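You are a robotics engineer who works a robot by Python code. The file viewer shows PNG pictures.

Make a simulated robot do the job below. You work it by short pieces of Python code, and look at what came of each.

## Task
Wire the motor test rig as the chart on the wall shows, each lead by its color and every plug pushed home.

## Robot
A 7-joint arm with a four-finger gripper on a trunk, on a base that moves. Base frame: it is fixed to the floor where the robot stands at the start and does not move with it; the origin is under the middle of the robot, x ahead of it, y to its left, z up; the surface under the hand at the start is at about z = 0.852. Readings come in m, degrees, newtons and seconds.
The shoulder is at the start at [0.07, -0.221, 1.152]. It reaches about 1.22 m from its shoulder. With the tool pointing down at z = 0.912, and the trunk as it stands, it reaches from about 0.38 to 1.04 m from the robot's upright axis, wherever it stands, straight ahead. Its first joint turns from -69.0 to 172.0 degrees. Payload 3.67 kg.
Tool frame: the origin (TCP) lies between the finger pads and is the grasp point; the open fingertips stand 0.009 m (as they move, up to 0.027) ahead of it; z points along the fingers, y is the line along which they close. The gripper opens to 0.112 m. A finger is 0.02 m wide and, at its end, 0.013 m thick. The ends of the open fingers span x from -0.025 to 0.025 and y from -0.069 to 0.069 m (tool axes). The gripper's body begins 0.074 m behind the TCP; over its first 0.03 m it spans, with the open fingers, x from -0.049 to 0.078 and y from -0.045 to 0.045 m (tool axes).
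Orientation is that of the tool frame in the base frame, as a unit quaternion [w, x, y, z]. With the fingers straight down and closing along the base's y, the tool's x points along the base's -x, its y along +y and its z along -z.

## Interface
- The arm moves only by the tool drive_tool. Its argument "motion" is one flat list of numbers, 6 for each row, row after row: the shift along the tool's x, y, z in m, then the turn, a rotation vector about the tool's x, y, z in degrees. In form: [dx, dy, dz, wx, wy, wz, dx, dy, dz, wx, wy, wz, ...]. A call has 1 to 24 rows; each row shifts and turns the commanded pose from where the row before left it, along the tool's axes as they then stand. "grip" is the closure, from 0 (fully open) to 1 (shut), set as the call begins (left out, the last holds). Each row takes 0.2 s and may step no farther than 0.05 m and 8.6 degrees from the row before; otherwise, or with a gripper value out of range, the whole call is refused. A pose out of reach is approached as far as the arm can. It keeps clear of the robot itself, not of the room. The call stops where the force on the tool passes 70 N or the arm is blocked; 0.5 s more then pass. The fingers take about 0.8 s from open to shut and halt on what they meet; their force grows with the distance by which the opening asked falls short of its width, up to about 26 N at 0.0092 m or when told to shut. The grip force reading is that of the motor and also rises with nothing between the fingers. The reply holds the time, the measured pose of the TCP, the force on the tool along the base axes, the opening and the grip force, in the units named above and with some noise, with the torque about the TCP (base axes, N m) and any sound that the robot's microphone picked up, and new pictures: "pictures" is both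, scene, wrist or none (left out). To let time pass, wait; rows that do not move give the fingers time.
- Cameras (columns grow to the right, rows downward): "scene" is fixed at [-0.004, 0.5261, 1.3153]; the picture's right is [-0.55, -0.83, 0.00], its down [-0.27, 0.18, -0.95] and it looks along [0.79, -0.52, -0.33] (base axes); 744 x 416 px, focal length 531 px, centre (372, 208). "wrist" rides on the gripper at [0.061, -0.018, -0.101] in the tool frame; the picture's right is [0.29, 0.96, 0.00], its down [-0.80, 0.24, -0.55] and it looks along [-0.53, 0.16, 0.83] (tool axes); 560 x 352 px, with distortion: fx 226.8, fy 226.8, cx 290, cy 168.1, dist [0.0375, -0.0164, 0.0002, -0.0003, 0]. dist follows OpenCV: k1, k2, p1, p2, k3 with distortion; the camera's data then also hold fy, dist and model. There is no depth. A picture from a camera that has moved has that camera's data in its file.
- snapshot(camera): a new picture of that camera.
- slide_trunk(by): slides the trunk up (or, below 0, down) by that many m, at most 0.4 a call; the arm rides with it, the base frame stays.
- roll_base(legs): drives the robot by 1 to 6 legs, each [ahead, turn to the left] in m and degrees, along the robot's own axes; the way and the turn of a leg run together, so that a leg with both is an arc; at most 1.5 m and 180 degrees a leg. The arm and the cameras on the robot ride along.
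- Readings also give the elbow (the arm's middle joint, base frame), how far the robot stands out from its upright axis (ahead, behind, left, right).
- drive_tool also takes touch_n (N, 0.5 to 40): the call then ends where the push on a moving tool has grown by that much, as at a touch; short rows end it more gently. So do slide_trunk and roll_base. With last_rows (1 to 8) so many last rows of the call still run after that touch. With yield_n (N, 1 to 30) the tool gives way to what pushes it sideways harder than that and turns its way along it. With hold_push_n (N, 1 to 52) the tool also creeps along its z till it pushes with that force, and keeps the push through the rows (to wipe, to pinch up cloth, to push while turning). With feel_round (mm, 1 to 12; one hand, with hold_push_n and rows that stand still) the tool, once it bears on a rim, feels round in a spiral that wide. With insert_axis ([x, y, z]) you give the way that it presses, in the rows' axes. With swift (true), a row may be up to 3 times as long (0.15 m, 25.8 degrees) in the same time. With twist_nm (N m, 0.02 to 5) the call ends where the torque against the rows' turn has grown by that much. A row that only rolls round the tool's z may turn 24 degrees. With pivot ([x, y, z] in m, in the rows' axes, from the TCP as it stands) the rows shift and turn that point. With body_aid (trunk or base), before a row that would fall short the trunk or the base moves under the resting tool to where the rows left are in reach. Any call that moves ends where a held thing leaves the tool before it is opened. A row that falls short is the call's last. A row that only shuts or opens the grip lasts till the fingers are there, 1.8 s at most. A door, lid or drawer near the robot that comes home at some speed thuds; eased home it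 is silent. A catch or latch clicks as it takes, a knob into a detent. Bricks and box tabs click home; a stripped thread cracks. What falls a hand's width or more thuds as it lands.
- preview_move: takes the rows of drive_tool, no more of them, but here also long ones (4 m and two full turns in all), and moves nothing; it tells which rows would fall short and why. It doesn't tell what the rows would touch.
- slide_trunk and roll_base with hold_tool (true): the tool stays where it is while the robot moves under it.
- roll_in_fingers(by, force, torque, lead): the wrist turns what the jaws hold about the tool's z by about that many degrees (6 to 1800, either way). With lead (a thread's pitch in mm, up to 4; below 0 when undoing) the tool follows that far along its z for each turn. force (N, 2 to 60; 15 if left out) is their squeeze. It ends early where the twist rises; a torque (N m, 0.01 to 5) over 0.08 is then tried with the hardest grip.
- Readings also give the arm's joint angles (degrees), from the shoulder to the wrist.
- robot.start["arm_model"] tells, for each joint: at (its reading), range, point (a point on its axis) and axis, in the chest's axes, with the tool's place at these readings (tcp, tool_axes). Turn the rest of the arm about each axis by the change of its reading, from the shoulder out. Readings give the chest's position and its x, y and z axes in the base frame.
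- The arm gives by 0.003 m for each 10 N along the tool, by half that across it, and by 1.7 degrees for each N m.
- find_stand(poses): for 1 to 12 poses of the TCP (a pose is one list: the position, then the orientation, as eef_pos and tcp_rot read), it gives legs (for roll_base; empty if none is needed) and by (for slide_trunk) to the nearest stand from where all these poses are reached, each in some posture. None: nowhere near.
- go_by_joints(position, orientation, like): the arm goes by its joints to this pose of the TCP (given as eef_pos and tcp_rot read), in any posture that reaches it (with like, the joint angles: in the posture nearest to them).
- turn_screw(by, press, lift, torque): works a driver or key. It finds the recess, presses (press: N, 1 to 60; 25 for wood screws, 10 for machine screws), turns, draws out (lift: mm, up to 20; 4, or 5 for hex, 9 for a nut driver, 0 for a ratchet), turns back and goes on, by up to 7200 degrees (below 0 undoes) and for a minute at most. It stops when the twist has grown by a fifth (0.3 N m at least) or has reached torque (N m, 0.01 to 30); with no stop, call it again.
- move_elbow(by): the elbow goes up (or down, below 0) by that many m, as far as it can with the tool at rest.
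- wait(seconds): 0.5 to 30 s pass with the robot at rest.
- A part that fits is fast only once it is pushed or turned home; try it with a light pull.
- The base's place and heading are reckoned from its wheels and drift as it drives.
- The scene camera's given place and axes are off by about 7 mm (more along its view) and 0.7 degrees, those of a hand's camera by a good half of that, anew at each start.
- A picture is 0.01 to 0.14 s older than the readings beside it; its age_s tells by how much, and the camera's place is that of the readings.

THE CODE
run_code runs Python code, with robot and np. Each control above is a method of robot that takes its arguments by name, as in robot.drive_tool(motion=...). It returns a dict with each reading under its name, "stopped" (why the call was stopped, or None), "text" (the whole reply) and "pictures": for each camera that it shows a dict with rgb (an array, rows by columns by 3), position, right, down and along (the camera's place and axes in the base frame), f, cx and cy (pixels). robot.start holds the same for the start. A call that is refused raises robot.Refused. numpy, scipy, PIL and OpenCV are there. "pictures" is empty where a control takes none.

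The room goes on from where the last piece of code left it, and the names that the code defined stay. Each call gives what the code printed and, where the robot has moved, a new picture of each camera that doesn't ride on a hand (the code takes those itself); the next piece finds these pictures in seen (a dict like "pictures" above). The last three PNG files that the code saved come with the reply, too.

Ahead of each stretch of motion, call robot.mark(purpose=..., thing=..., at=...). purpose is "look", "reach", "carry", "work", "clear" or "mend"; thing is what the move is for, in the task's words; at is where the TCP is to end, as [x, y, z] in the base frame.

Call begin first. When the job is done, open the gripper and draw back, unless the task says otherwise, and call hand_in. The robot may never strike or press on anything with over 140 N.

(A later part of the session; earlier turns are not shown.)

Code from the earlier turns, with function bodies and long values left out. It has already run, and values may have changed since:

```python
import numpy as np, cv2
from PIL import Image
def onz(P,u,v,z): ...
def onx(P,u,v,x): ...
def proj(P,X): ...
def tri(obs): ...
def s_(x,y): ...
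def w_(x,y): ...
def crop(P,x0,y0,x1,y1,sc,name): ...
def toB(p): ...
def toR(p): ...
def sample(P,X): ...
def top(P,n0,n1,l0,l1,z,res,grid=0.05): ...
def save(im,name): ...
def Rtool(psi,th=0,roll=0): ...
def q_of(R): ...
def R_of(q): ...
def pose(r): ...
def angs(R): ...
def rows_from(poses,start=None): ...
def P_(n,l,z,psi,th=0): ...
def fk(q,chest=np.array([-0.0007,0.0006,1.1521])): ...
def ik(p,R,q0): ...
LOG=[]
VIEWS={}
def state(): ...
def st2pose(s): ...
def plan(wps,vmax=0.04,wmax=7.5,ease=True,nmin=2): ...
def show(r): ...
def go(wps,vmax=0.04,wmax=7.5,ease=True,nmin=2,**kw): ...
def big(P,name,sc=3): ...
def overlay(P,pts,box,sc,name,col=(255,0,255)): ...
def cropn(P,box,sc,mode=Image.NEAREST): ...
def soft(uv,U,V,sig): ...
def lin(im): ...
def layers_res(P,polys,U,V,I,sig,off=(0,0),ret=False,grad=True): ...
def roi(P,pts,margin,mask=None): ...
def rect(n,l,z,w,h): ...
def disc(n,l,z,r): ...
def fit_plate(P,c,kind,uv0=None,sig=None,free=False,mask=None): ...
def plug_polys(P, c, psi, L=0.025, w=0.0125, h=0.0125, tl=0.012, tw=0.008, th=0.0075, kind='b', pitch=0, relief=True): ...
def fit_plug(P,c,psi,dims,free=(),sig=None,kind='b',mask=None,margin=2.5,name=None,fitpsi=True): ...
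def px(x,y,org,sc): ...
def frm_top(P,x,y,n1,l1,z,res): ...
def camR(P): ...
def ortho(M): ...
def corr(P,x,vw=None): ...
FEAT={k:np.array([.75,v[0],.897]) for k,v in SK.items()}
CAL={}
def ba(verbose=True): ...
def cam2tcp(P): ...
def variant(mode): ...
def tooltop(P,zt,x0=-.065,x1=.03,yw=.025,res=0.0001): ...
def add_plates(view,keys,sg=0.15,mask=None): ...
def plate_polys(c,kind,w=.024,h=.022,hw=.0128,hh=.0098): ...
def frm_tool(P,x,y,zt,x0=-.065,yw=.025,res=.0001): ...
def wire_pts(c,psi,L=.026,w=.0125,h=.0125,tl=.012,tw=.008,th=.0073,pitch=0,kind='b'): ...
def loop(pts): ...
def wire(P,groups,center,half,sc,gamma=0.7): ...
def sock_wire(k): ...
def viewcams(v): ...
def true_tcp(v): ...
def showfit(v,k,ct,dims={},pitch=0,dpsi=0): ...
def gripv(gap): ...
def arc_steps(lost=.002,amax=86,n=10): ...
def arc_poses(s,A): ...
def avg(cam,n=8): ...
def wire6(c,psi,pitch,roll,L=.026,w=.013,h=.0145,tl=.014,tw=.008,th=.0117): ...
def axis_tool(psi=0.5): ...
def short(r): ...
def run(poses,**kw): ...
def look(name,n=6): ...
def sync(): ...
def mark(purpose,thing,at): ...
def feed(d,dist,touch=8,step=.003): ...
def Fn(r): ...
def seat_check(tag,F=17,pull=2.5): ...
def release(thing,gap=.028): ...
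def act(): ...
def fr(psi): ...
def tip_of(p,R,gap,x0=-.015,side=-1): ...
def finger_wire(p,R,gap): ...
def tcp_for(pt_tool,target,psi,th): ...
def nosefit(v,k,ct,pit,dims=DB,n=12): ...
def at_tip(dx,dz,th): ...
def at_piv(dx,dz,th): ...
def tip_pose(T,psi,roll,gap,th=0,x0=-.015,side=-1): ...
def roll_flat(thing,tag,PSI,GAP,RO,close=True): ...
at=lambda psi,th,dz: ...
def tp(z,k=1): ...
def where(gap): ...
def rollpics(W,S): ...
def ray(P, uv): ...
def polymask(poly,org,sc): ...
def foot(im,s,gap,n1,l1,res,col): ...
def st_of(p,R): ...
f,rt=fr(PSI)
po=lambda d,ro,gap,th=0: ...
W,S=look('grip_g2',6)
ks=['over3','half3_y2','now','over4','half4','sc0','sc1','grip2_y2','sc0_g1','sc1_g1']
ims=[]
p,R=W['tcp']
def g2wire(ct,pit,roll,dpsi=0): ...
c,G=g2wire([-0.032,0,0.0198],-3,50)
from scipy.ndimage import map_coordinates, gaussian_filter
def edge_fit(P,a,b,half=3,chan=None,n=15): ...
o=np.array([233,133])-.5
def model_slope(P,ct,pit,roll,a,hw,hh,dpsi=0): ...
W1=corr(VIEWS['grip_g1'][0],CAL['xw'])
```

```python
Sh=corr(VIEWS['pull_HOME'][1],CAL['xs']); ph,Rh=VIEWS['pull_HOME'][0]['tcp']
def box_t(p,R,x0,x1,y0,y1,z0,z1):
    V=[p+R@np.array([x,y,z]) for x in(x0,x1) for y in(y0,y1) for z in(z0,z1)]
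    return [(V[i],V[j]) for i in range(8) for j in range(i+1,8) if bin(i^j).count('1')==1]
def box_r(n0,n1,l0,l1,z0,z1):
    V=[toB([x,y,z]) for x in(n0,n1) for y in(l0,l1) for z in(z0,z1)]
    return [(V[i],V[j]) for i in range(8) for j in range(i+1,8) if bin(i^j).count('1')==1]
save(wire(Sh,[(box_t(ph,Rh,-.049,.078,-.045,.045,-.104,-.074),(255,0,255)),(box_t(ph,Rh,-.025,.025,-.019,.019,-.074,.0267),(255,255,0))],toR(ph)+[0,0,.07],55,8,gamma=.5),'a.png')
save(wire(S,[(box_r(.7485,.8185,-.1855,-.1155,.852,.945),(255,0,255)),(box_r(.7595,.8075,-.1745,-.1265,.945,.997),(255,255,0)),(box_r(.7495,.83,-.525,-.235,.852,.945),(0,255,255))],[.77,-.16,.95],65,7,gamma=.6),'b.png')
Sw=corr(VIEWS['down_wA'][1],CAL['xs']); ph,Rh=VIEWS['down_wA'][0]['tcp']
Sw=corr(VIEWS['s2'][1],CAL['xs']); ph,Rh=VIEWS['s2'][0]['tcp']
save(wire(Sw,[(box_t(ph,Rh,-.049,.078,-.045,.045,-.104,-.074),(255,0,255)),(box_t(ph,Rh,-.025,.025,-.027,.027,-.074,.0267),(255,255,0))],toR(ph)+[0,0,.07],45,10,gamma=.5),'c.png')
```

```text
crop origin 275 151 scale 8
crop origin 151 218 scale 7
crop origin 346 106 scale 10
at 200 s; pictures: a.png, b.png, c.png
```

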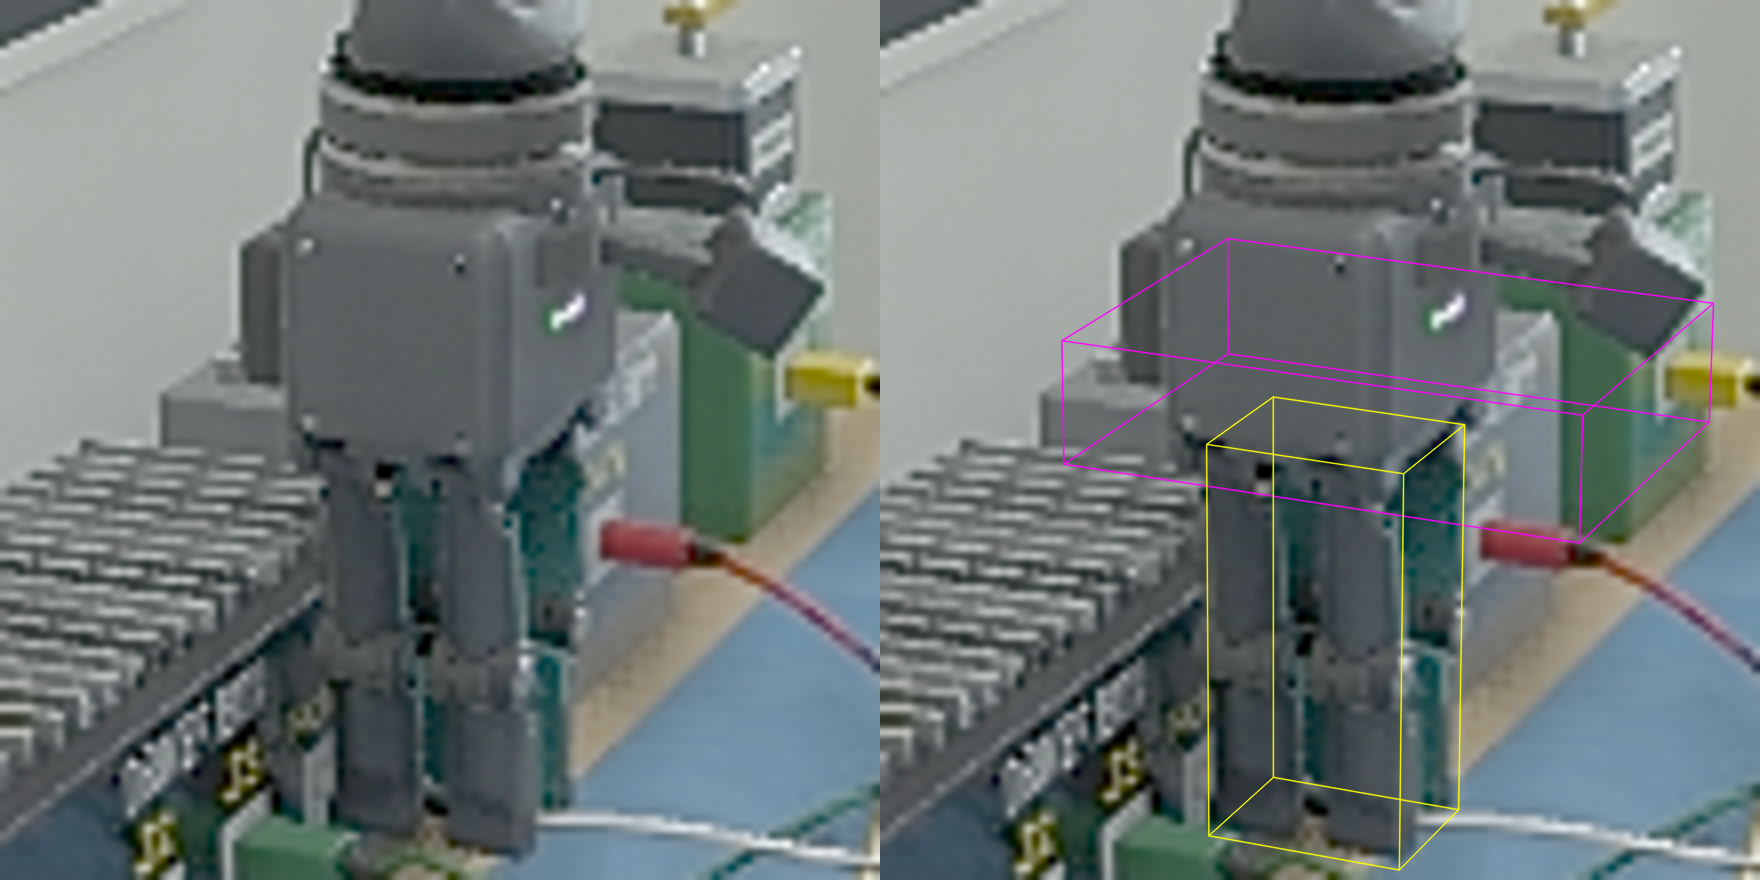

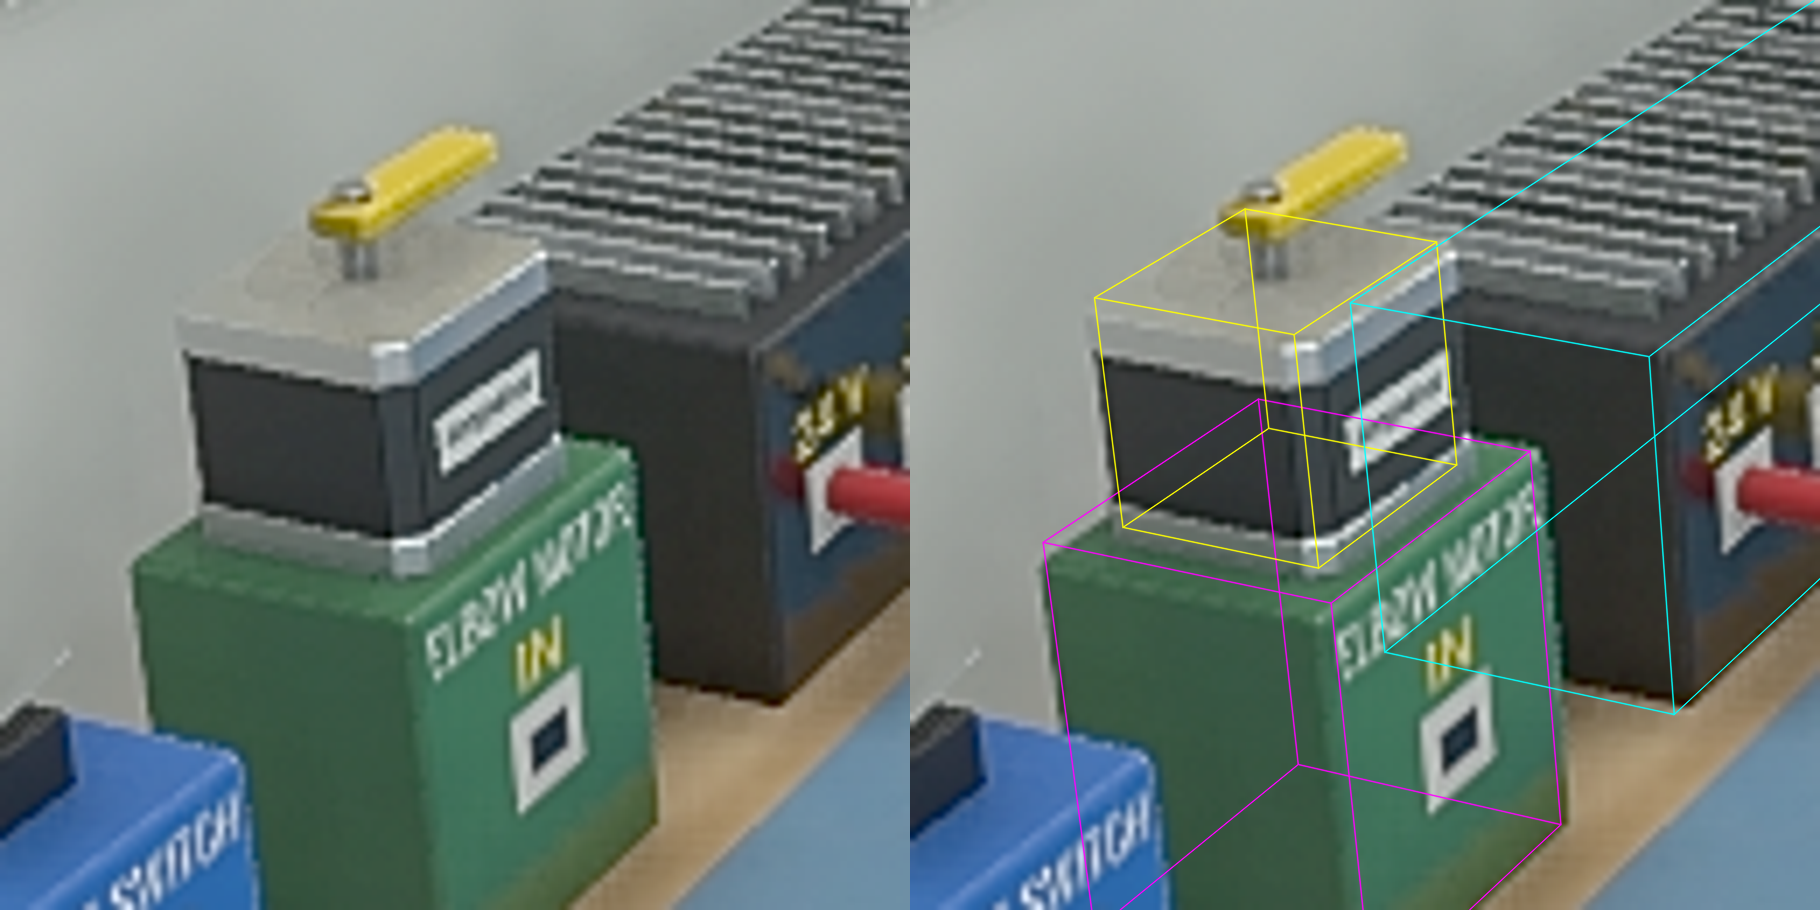

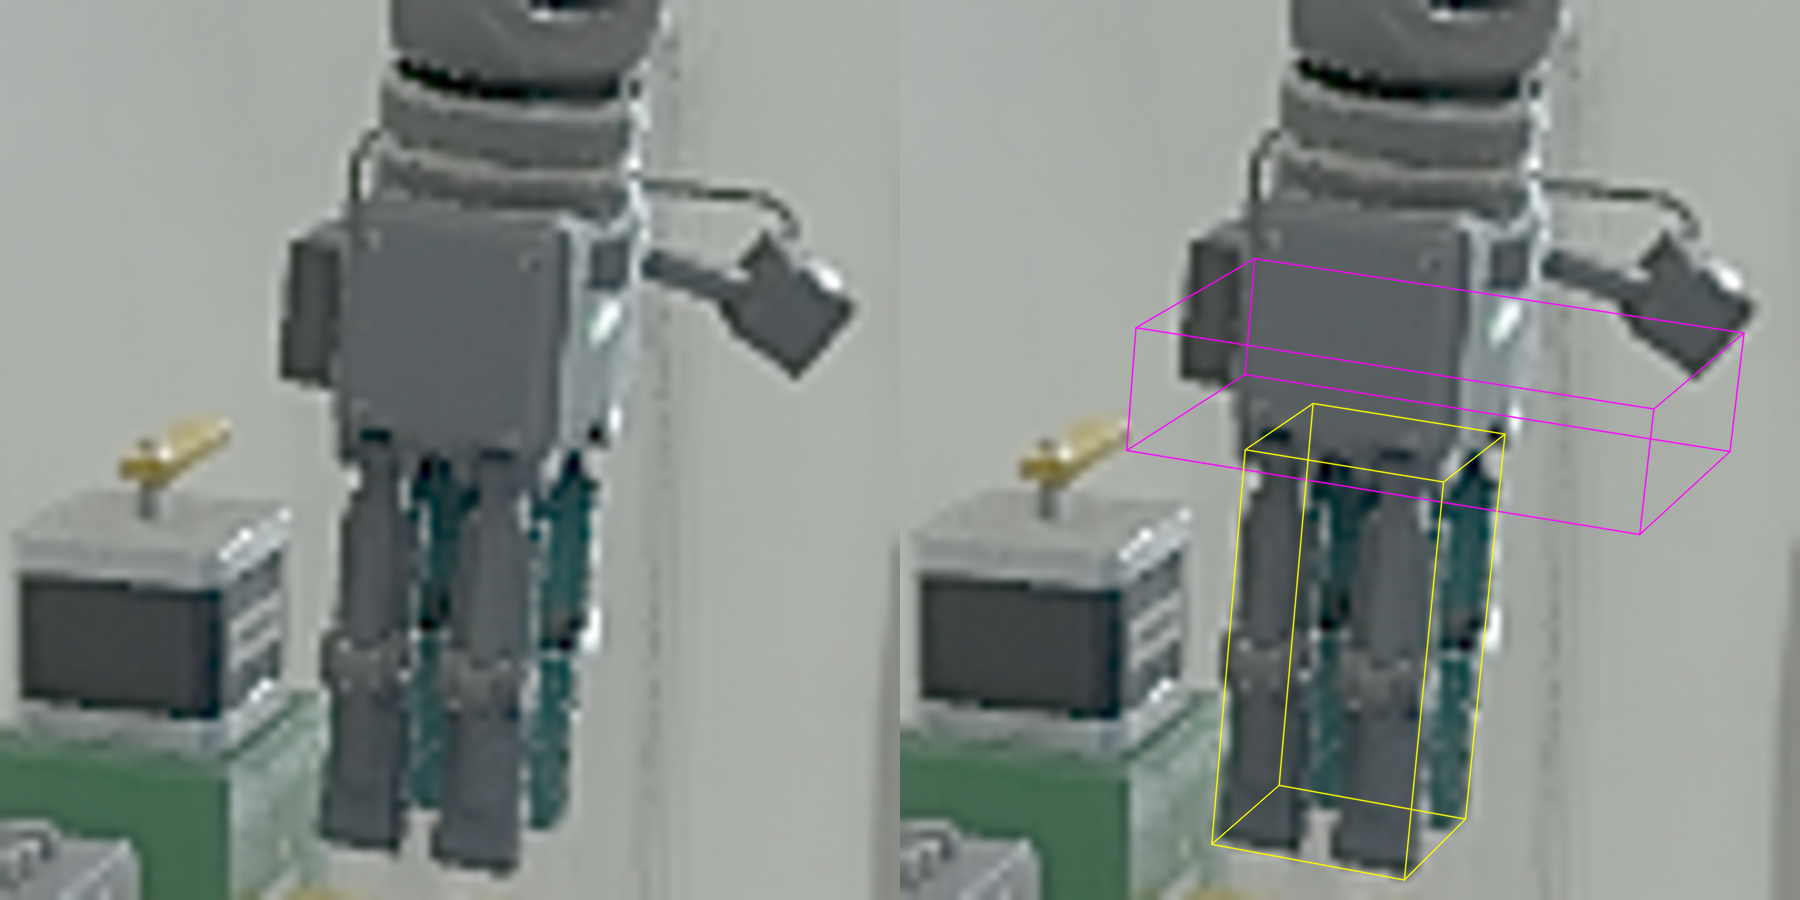

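```python
def tcp6(ct,target,psi,th,ro): return np.array(target)-toR(Rtool(psi,th,ro)@np.array(ct))
def plug_frame(R,pit,phi,yaw=0):
    b,ro,y=np.radians([pit,phi-90,yaw])
    d=np.array([-np.cos(b)*np.cos(y),np.sin(y),-np.sin(b)]); s=np.array([np.sin(y),np.cos(y),0]); u=np.cross(d,s)
    s2=np.cos(ro)*s+np.sin(ro)*u; u2=-np.sin(ro)*s+np.cos(ro)*u
    return R@np.stack([d,s2,u2],1)
def hand_for(pit,phi,psi=0.5,wp=0,yaw=0):
    a,b=np.radians([psi,wp]); d=toB([np.cos(a)*np.cos(b),np.sin(a)*np.cos(b),np.sin(b)]); s=toB([-np.sin(a),np.cos(a),0])
    return np.stack([d,s,np.cross(d,s)],1)@plug_frame(np.eye(3),pit,phi,yaw).T
ctg=np.array([-0.0305,0,0.0208]); PIT=-3; PHI=70.5
Rg=hand_for(PIT,PHI); print(angs(Rg), np.abs(Rtool(*angs(Rg))-Rg).max())
pre=np.r_[FEAT['el']+[-0.025,0,0]-toR(Rg@ctg),angs(Rg)]; print(pre)
s=state()
wps=[s+[-0.002,0.004,0.03,0,0,0],[0.555,-0.70,0.99,-48,3,3],[0.545,-0.52,1.02,-30,3,9],[0.585,-0.34,0.99,-12,3,15],[0.635,-0.245,0.96,-3,3,18]]
ps=plan(wps,0.038,7); print(len(ps))
r=robot.preview_move(motion=rows_from(ps+[st2pose(pre),st2pose(pre+[0.025,0,0,0,0,0])])); print(r['text'])
```

```text
(np.float64(0.49999999999999883), np.float64(2.8277803543385107), np.float64(19.5)) 0.0028297271925154036
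[ 0.691  -0.1572  0.9121  0.5     2.8278 19.5   ]
19
every row is in reach
at 200 s; pictures: scene
```

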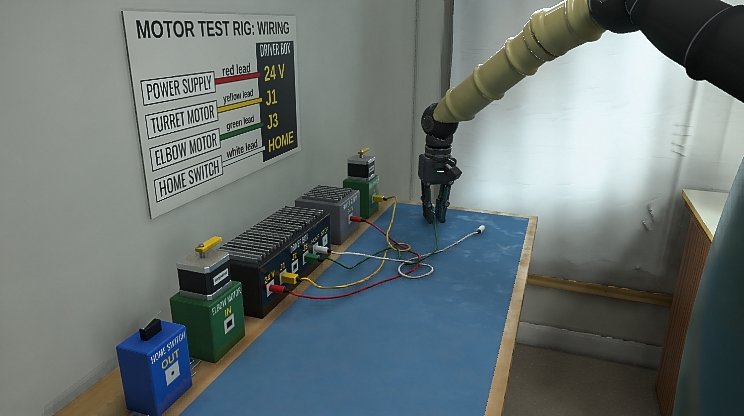

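```python
angs_old=angs
def angs(R):
    y=toR(R[:,1]); x=toR(R[:,0]); z=toR(R[:,2]); d=np.cross(y,[0,0,1]); d/=np.linalg.norm(d)
    return np.degrees(np.arctan2(d[1],d[0])),np.degrees(np.arctan2(z@d,-x@d)),np.degrees(np.arcsin(y[2]))
print(angs(Rg),np.abs(Rtool(*angs(Rg))-Rg).max(),state())
assert np.abs(Rtool(*angs(Rg))-Rg).max()<1e-6
ps=plan(wps,0.036,7); print(len(ps))
mark('carry','green lead plug to ELBOW MOTOR',FEAT['el']-toR(Rg@ctg))
r=run(ps)
W,S=look('mid_g2')
big(S,'s.png',2)
save(top(S,0.42,0.80,-0.85,-0.05,0.857,0.0005),'t.png')
big(W,'w.png',3)
```

```text
(np.float64(0.49999999999999883), np.float64(3.0000000000000004), np.float64(19.5)) 1.1102230246251565e-16 [  0.596   -0.7975   0.8812 -58.8      3.       0.    ]
20
[]
t 204.4 rig [ 0.6371 -0.2469  0.9633] ang [-3.44  2.94 18.11] F [-0.3 -0.2  0.6] T [0.01 0.02 0.02] gap 0.0199 25.6 stop None
cam-read mm [-0.5  0.7 -0.6] cmd [ 0.635 -0.245  0.96  -3.     3.    18.   ]
at 204 s; pictures: scene, s.png, t.png, w.png
```

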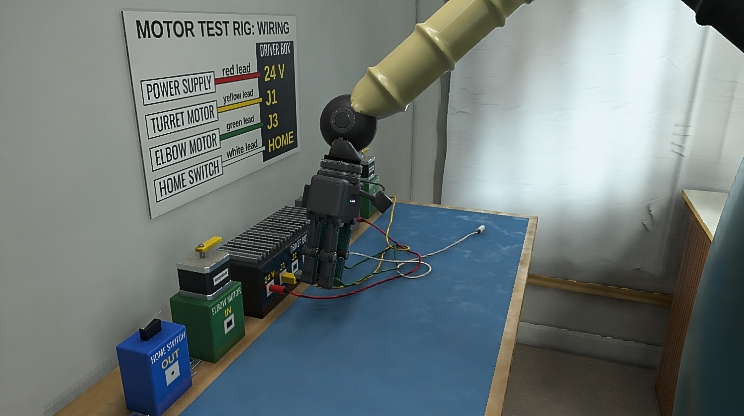

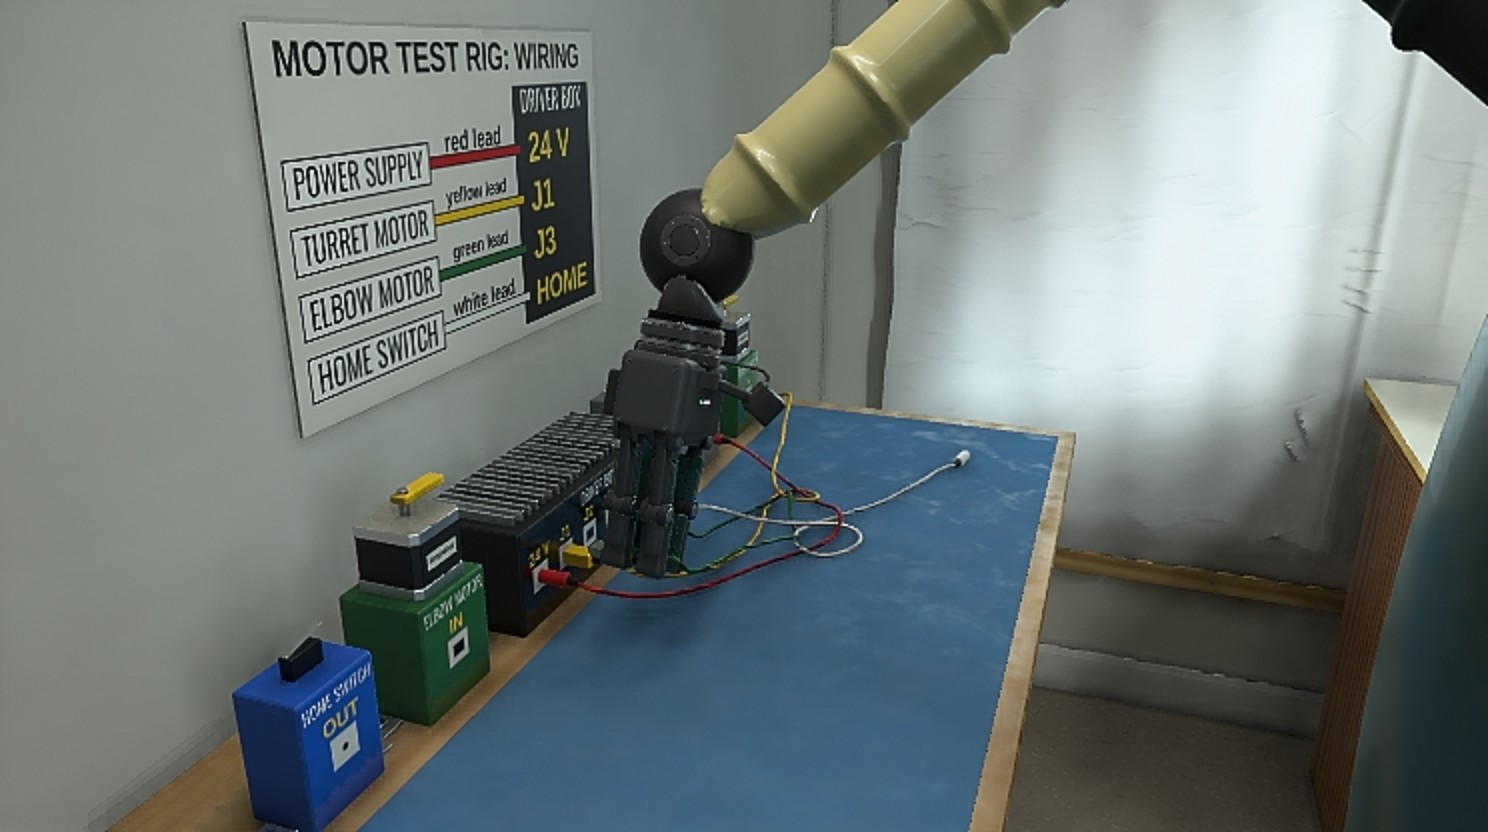

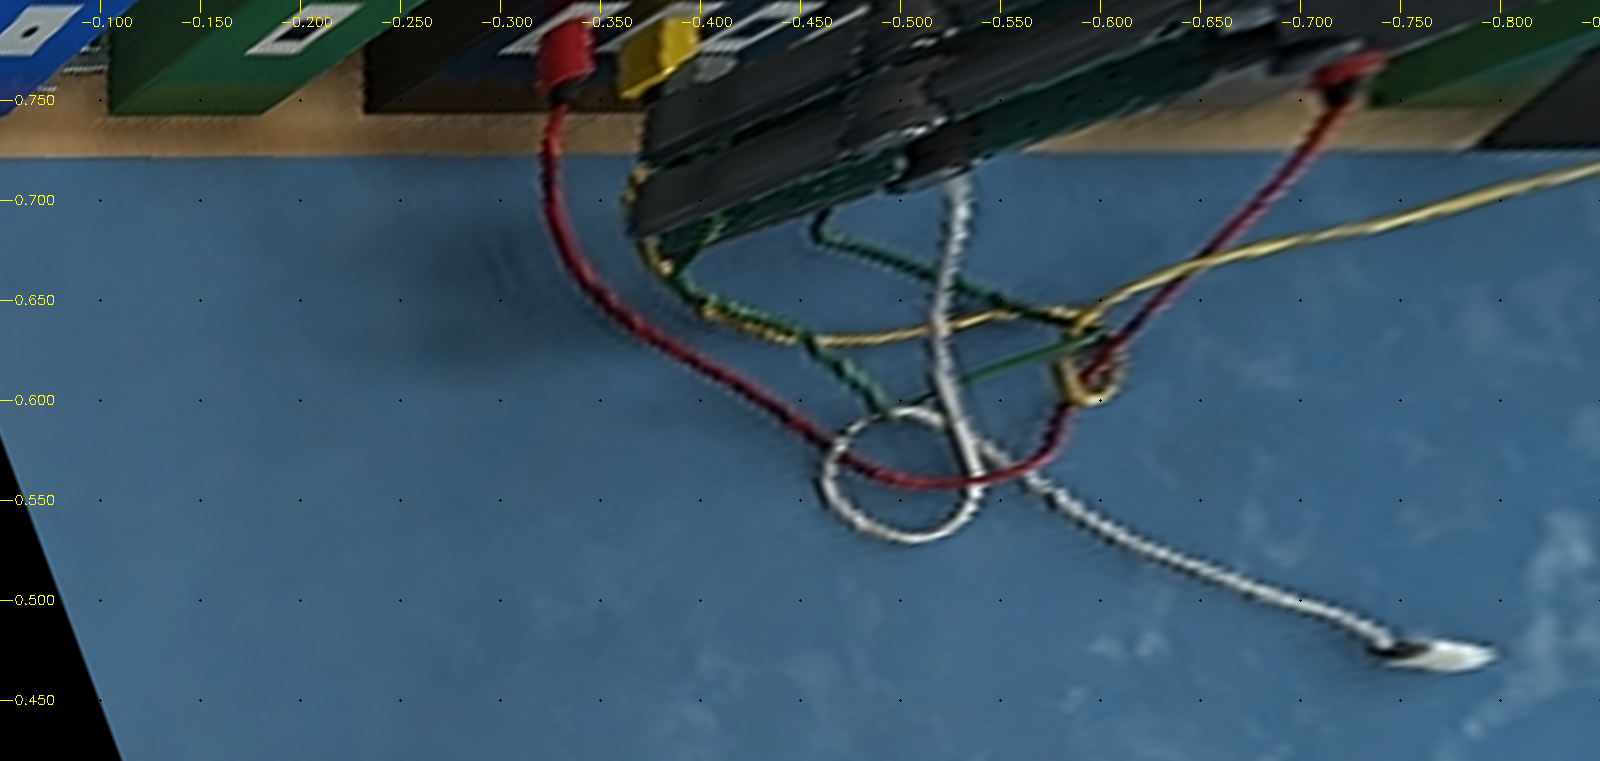

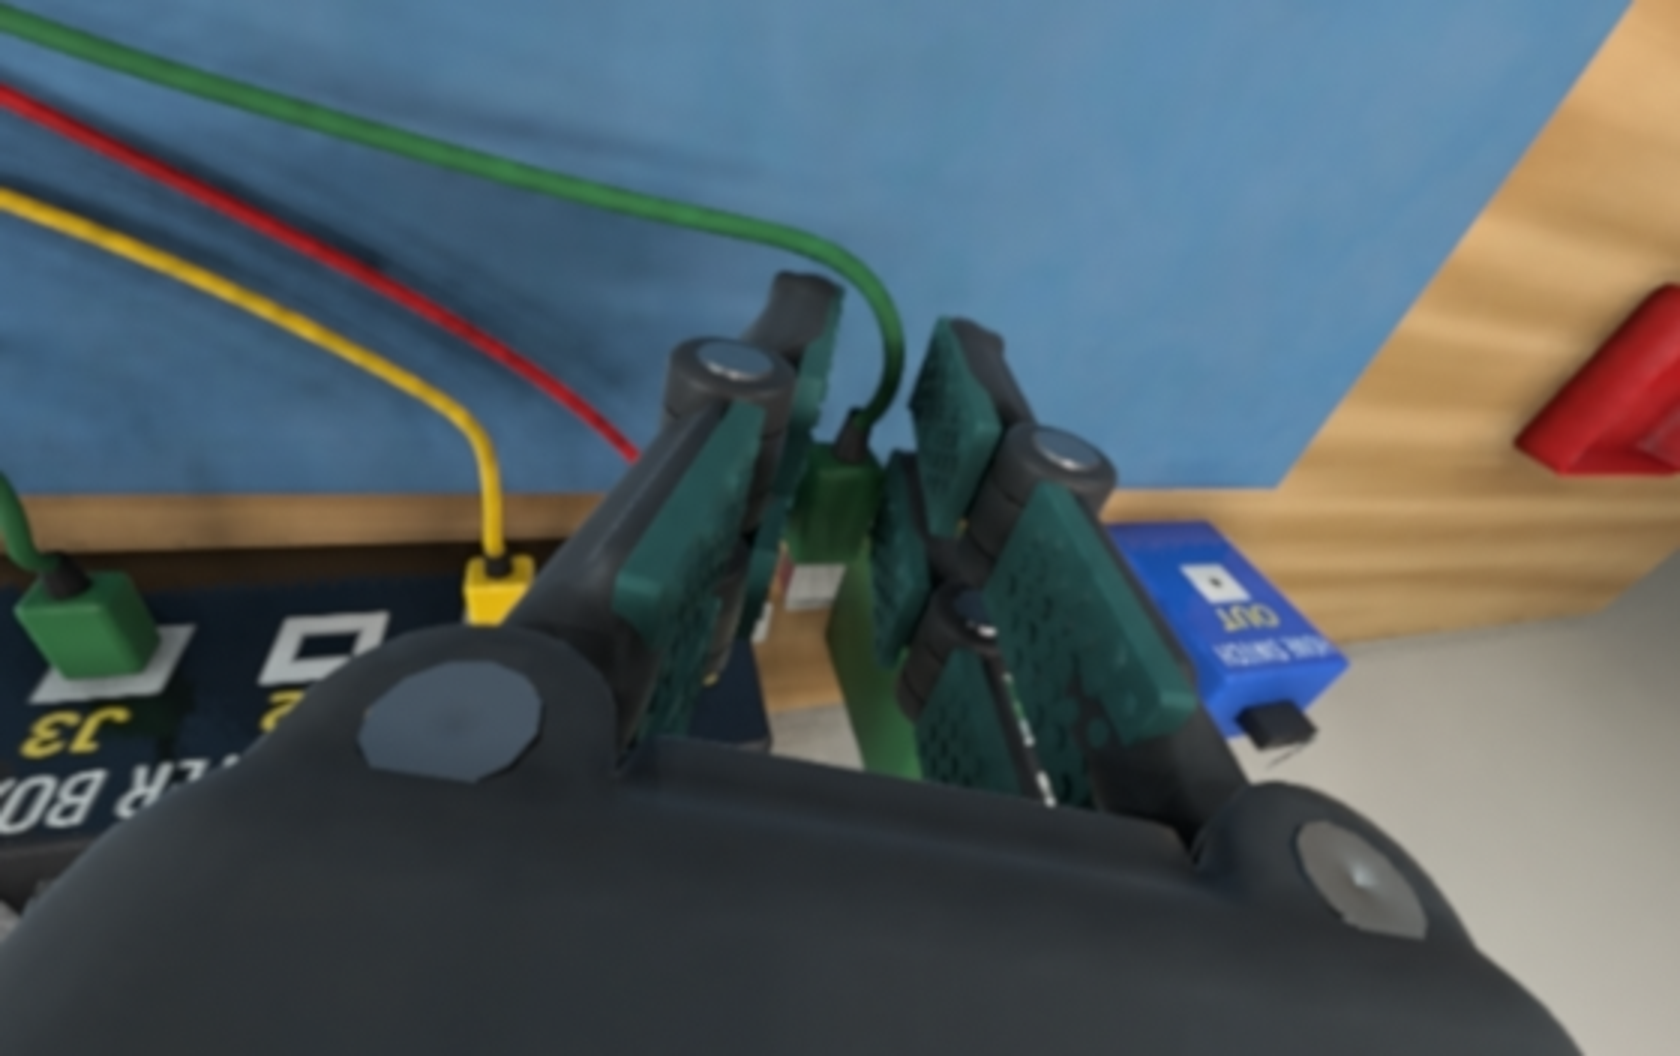

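```python
err=act()-state(); print(err)
pre=np.r_[FEAT['el']+[-0.025,0,0]-toR(Rg@ctg),angs(Rg)]
pre_c=pre-np.r_[err[:3]*0.7,0,0,0]
r=go([[0.668,-0.185,0.928,-0.5,3,19.2],pre_c],vmax=0.018)
W,S=look('pre_el')
big(W,'w.png',3)
DG=dict(L=.0255,w=.0155,h=.013,tl=.013,tw=.0115,th=.0075)
def plug_edges(C,Fm,L,w,h,tl,tw,th):
    d,s,u=Fm.T; E=[]
    for a0,a1,ww,hh in((-L,0,w,h),(0,tl,tw,th)):
        ring=[i*ww/2*s+j*hh/2*u for i,j in((-1,-1),(1,-1),(1,1),(-1,1))]
        for i in range(4):
            for a in(a0,a1): E.append((C+a*d+ring[i],C+a*d+ring[(i+1)%4]))
            E.append((C+a0*d+ring[i],C+a1*d+ring[i]))
    return E
def nosefit6(v,k,ct,pit,phi,dims=DG,yaw=0):
    Wc,Sc=viewcams(v); p,R=true_tcp(v); Fm=plug_frame(R,pit,phi,yaw); C=p+R@np.array(ct); c=toR(C); tip=toR(C+dims['tl']*Fm[:,0])
    d=toR(Fm[:,0]); print('front',c,'tip',tip,'socket-tip mm',((FEAT[k]-tip)*1000).round(2),'heading',np.degrees(np.arctan2(d[1],d[0])).round(1),'pitch',np.degrees(np.arcsin(d[2])).round(1),'roll',np.degrees(np.arcsin(Fm[2,1])).round(1))
    G=[(plug_edges(C,Fm,**dims),(255,0,255)),(sock_wire(k),(0,255,255))]
    save(wire(Sc,G,c,22,20,gamma=.55),'b.png'); save(wire(Wc,G,c+[.006,0,0],36,12),'a.png')
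nosefit6('pre_el','el',ctg,PIT,PHI)
```

```text
[ 0.0021 -0.0019  0.0033 -0.4393 -0.0644  0.1087]
[]
t 206.3 rig [ 0.6916 -0.158   0.9104] ang [-0.04  2.86 19.46] F [ 0.2  0.3 -0.1] T [-0.    0.03  0.01] gap 0.0199 26.1 stop None
cam-read mm [-0.5  0.2  0.2] cmd [ 0.6895 -0.1558  0.9097  0.5     3.     19.5   ]
front [ 0.7231 -0.1516  0.8922] tip [ 0.7361 -0.1516  0.8922] socket-tip mm [11.41  1.14  1.77] heading 0.0 pitch -0.1 roll -0.0
crop origin 221 305 scale 20
crop origin 234 151 scale 12
at 206 s; pictures: scene, w.png, b.png, a.png
```

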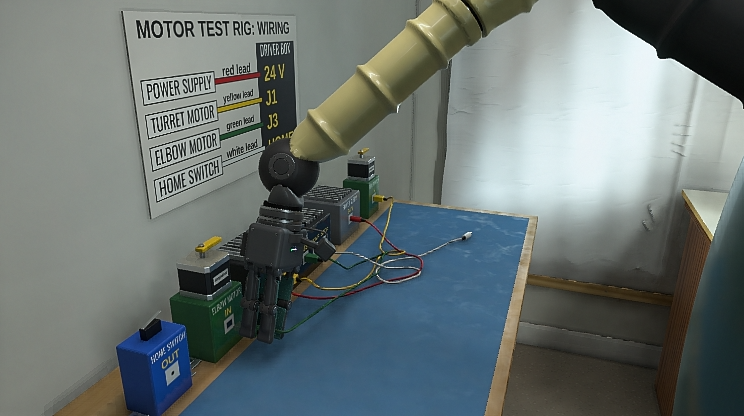

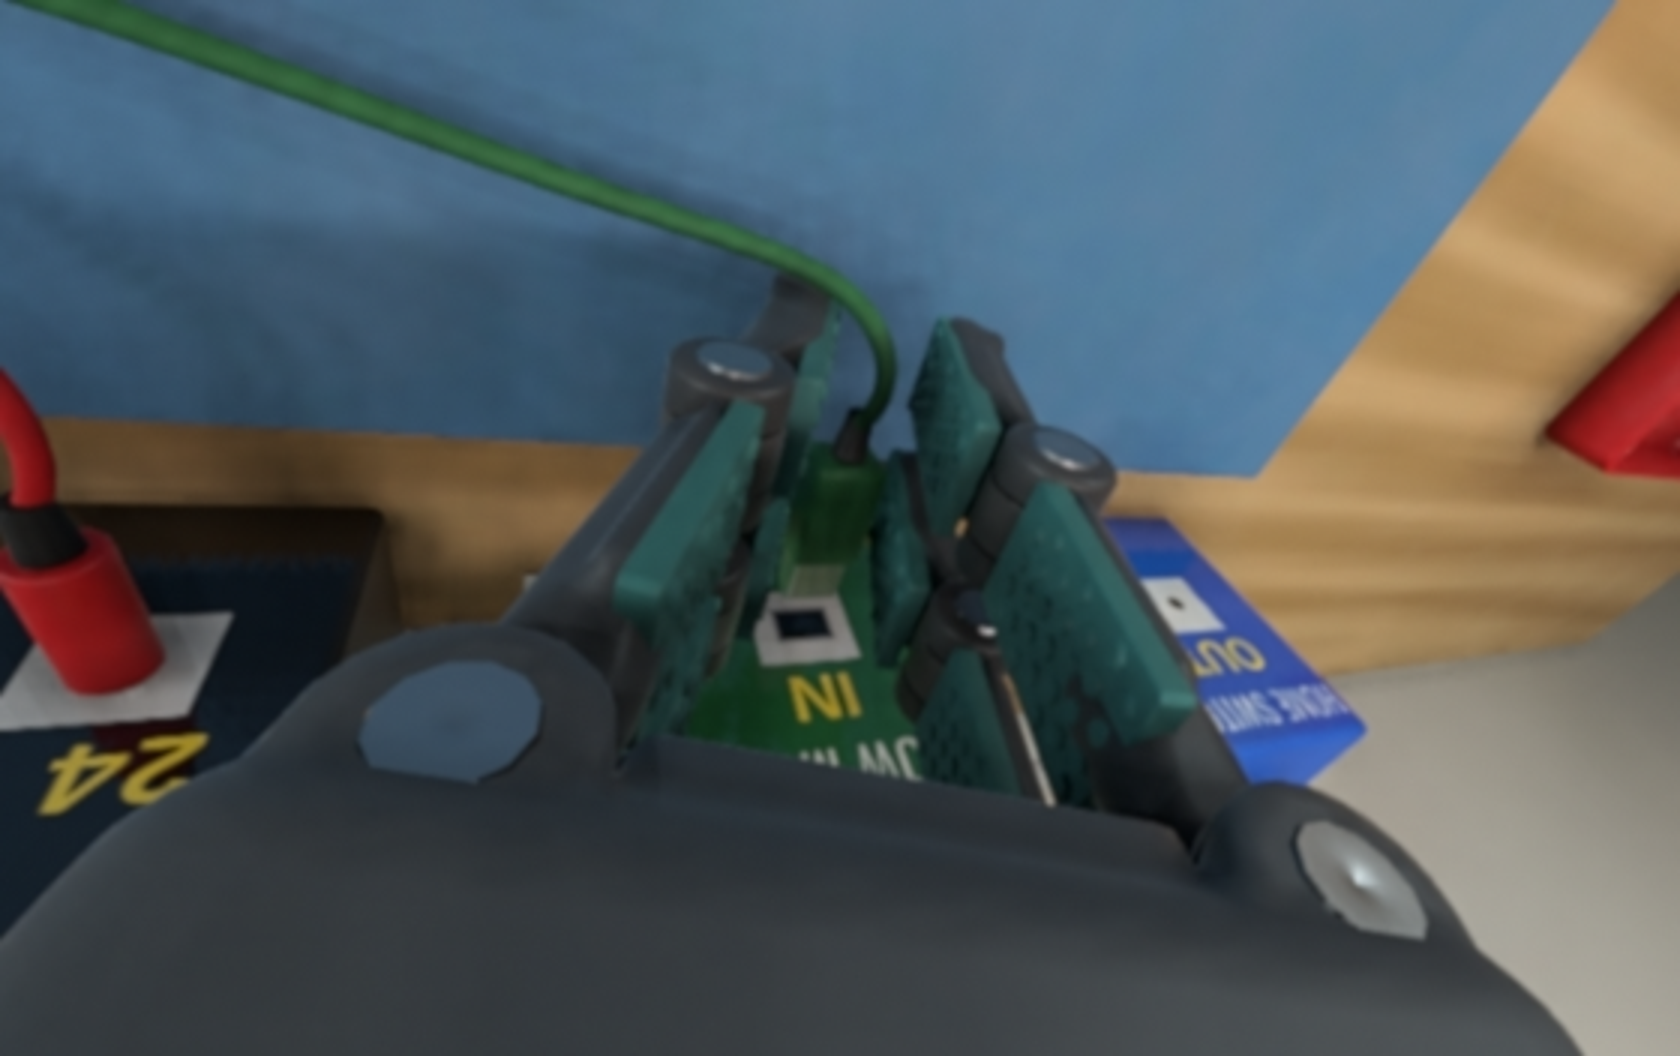

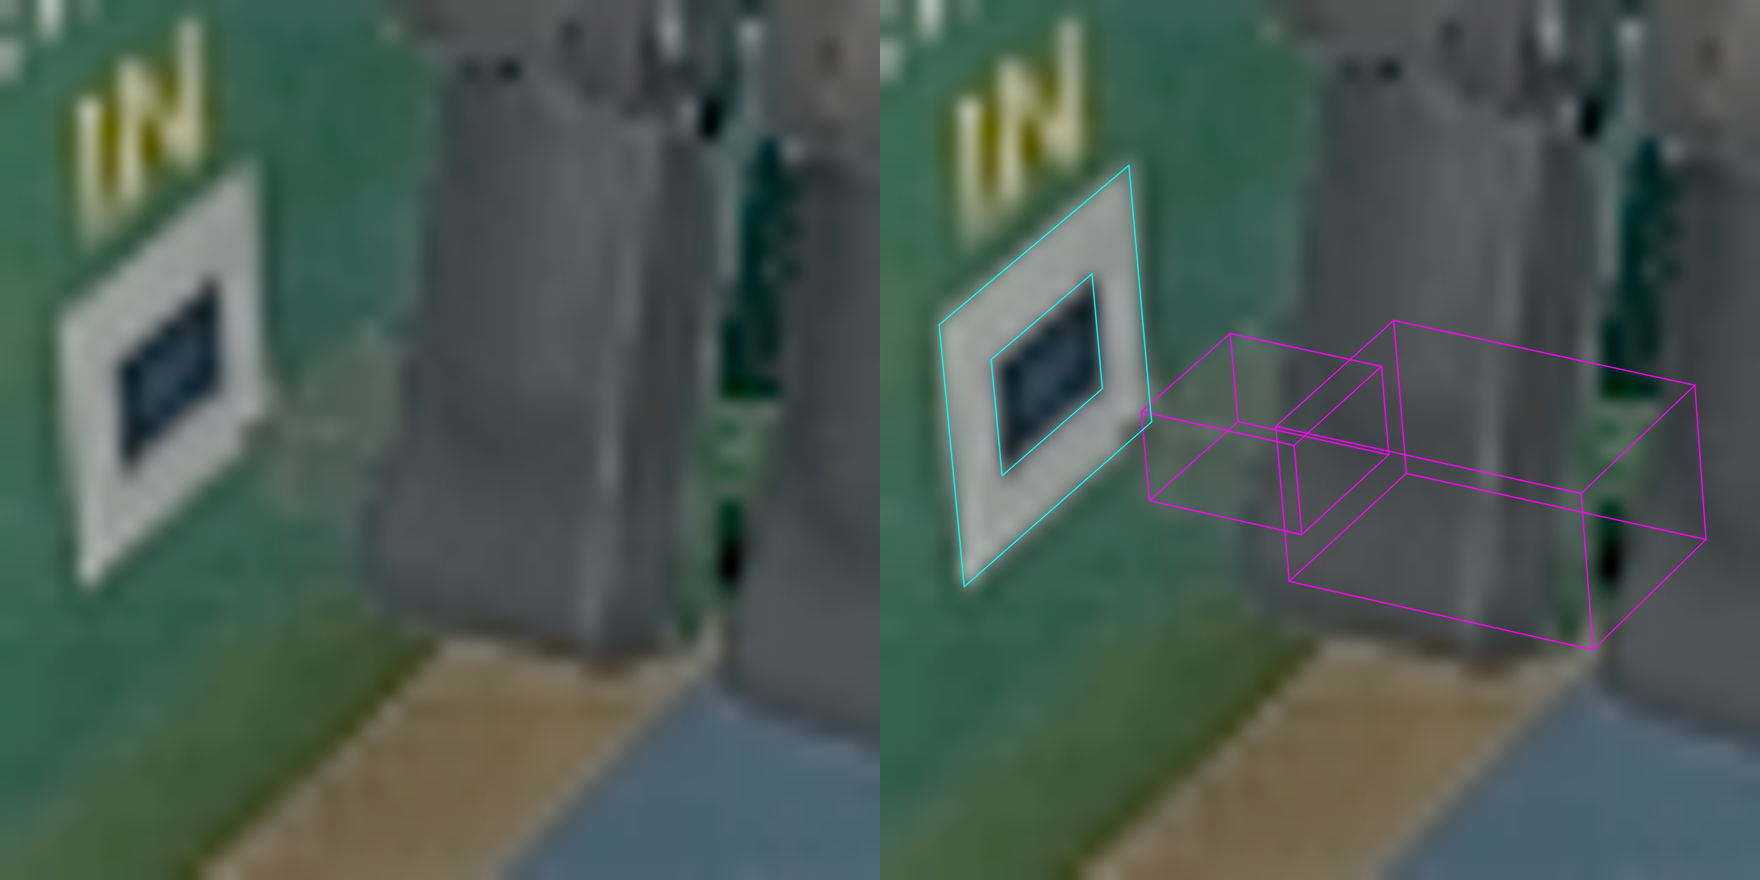

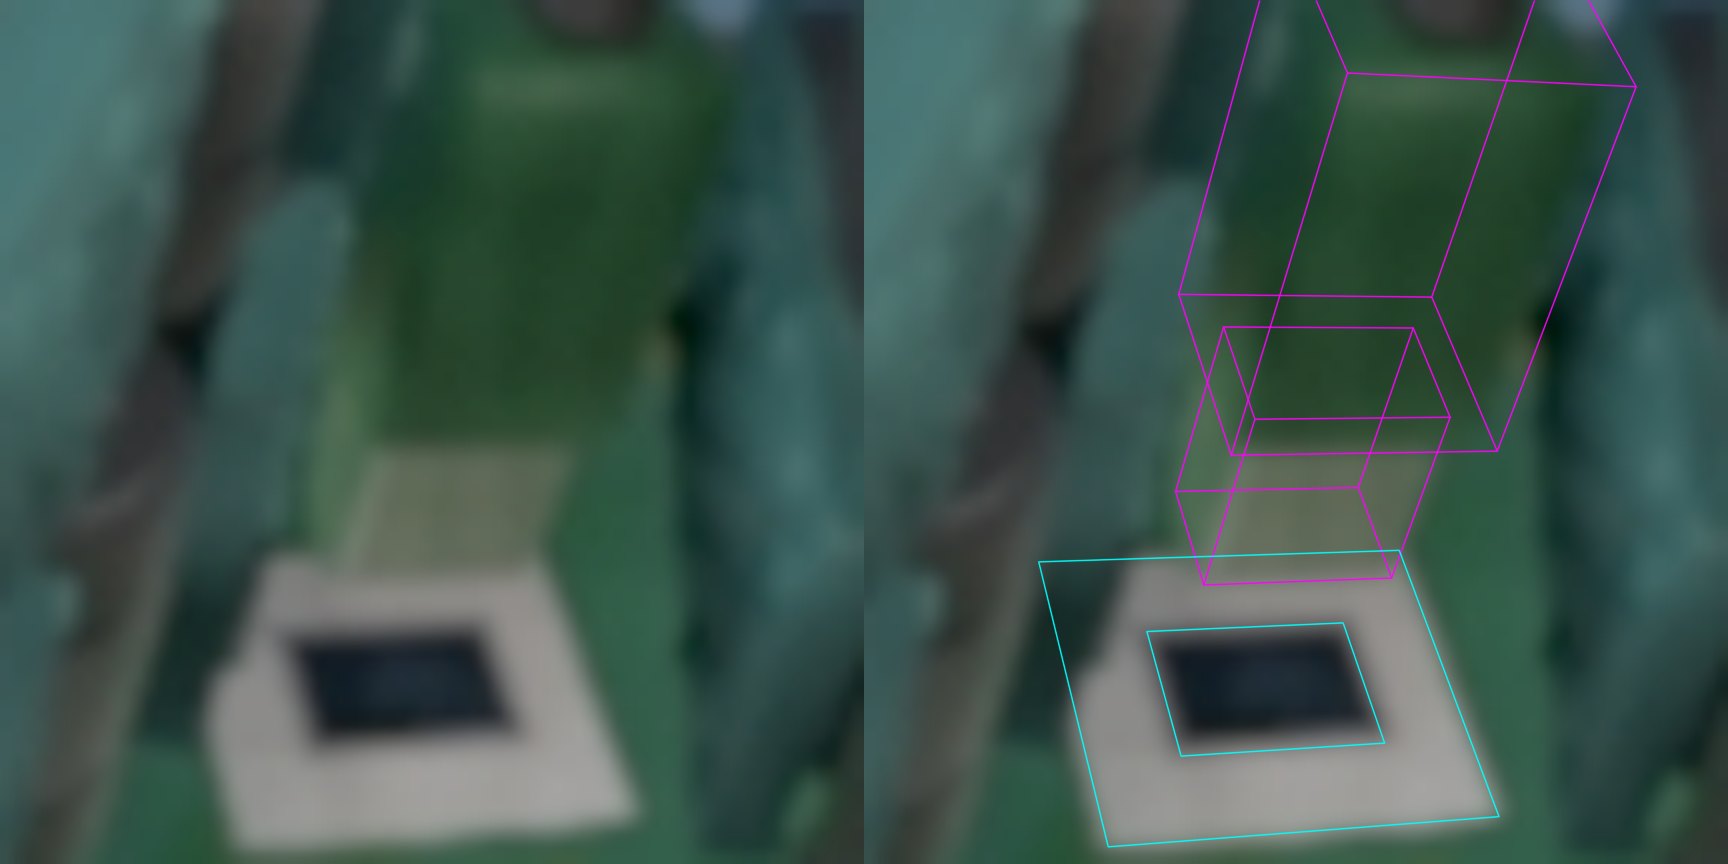

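```python
ctg=np.array([-0.0301,0,0.0211])
s=state(); t=s+[0.009,0.0011,0.0020,0.4,0.3,0]
r=run([st2pose(s+(t-s)*.55),st2pose(s+(t-s)*.9),st2pose(t)])
W,S=look('pre2_el')
nosefit6('pre2_el','el',ctg,PIT,PHI)
save(top(S,0.42,0.80,-0.85,-0.05,0.857,0.0005),'t.png')
```

```text
[]
t 207.1 rig [ 0.6993 -0.1562  0.9127] ang [ 0.64  3.16 19.62] F [-1.  -0.6  0.4] T [-0.03  0.01  0.04] gap 0.0199 25.2 stop None
cam-read mm [0.2 1.  0.6] cmd [ 0.6985 -0.1547  0.9117  0.9     3.3    19.5   ]
front [ 0.7305 -0.1494  0.8944] tip [ 0.7435 -0.1492  0.8945] socket-tip mm [ 4.03 -1.29 -0.47] heading 0.6 pitch 0.2 roll 0.1
crop origin 216 303 scale 20
crop origin 234 151 scale 12
at 207 s; pictures: scene, b.png, a.png, t.png
```

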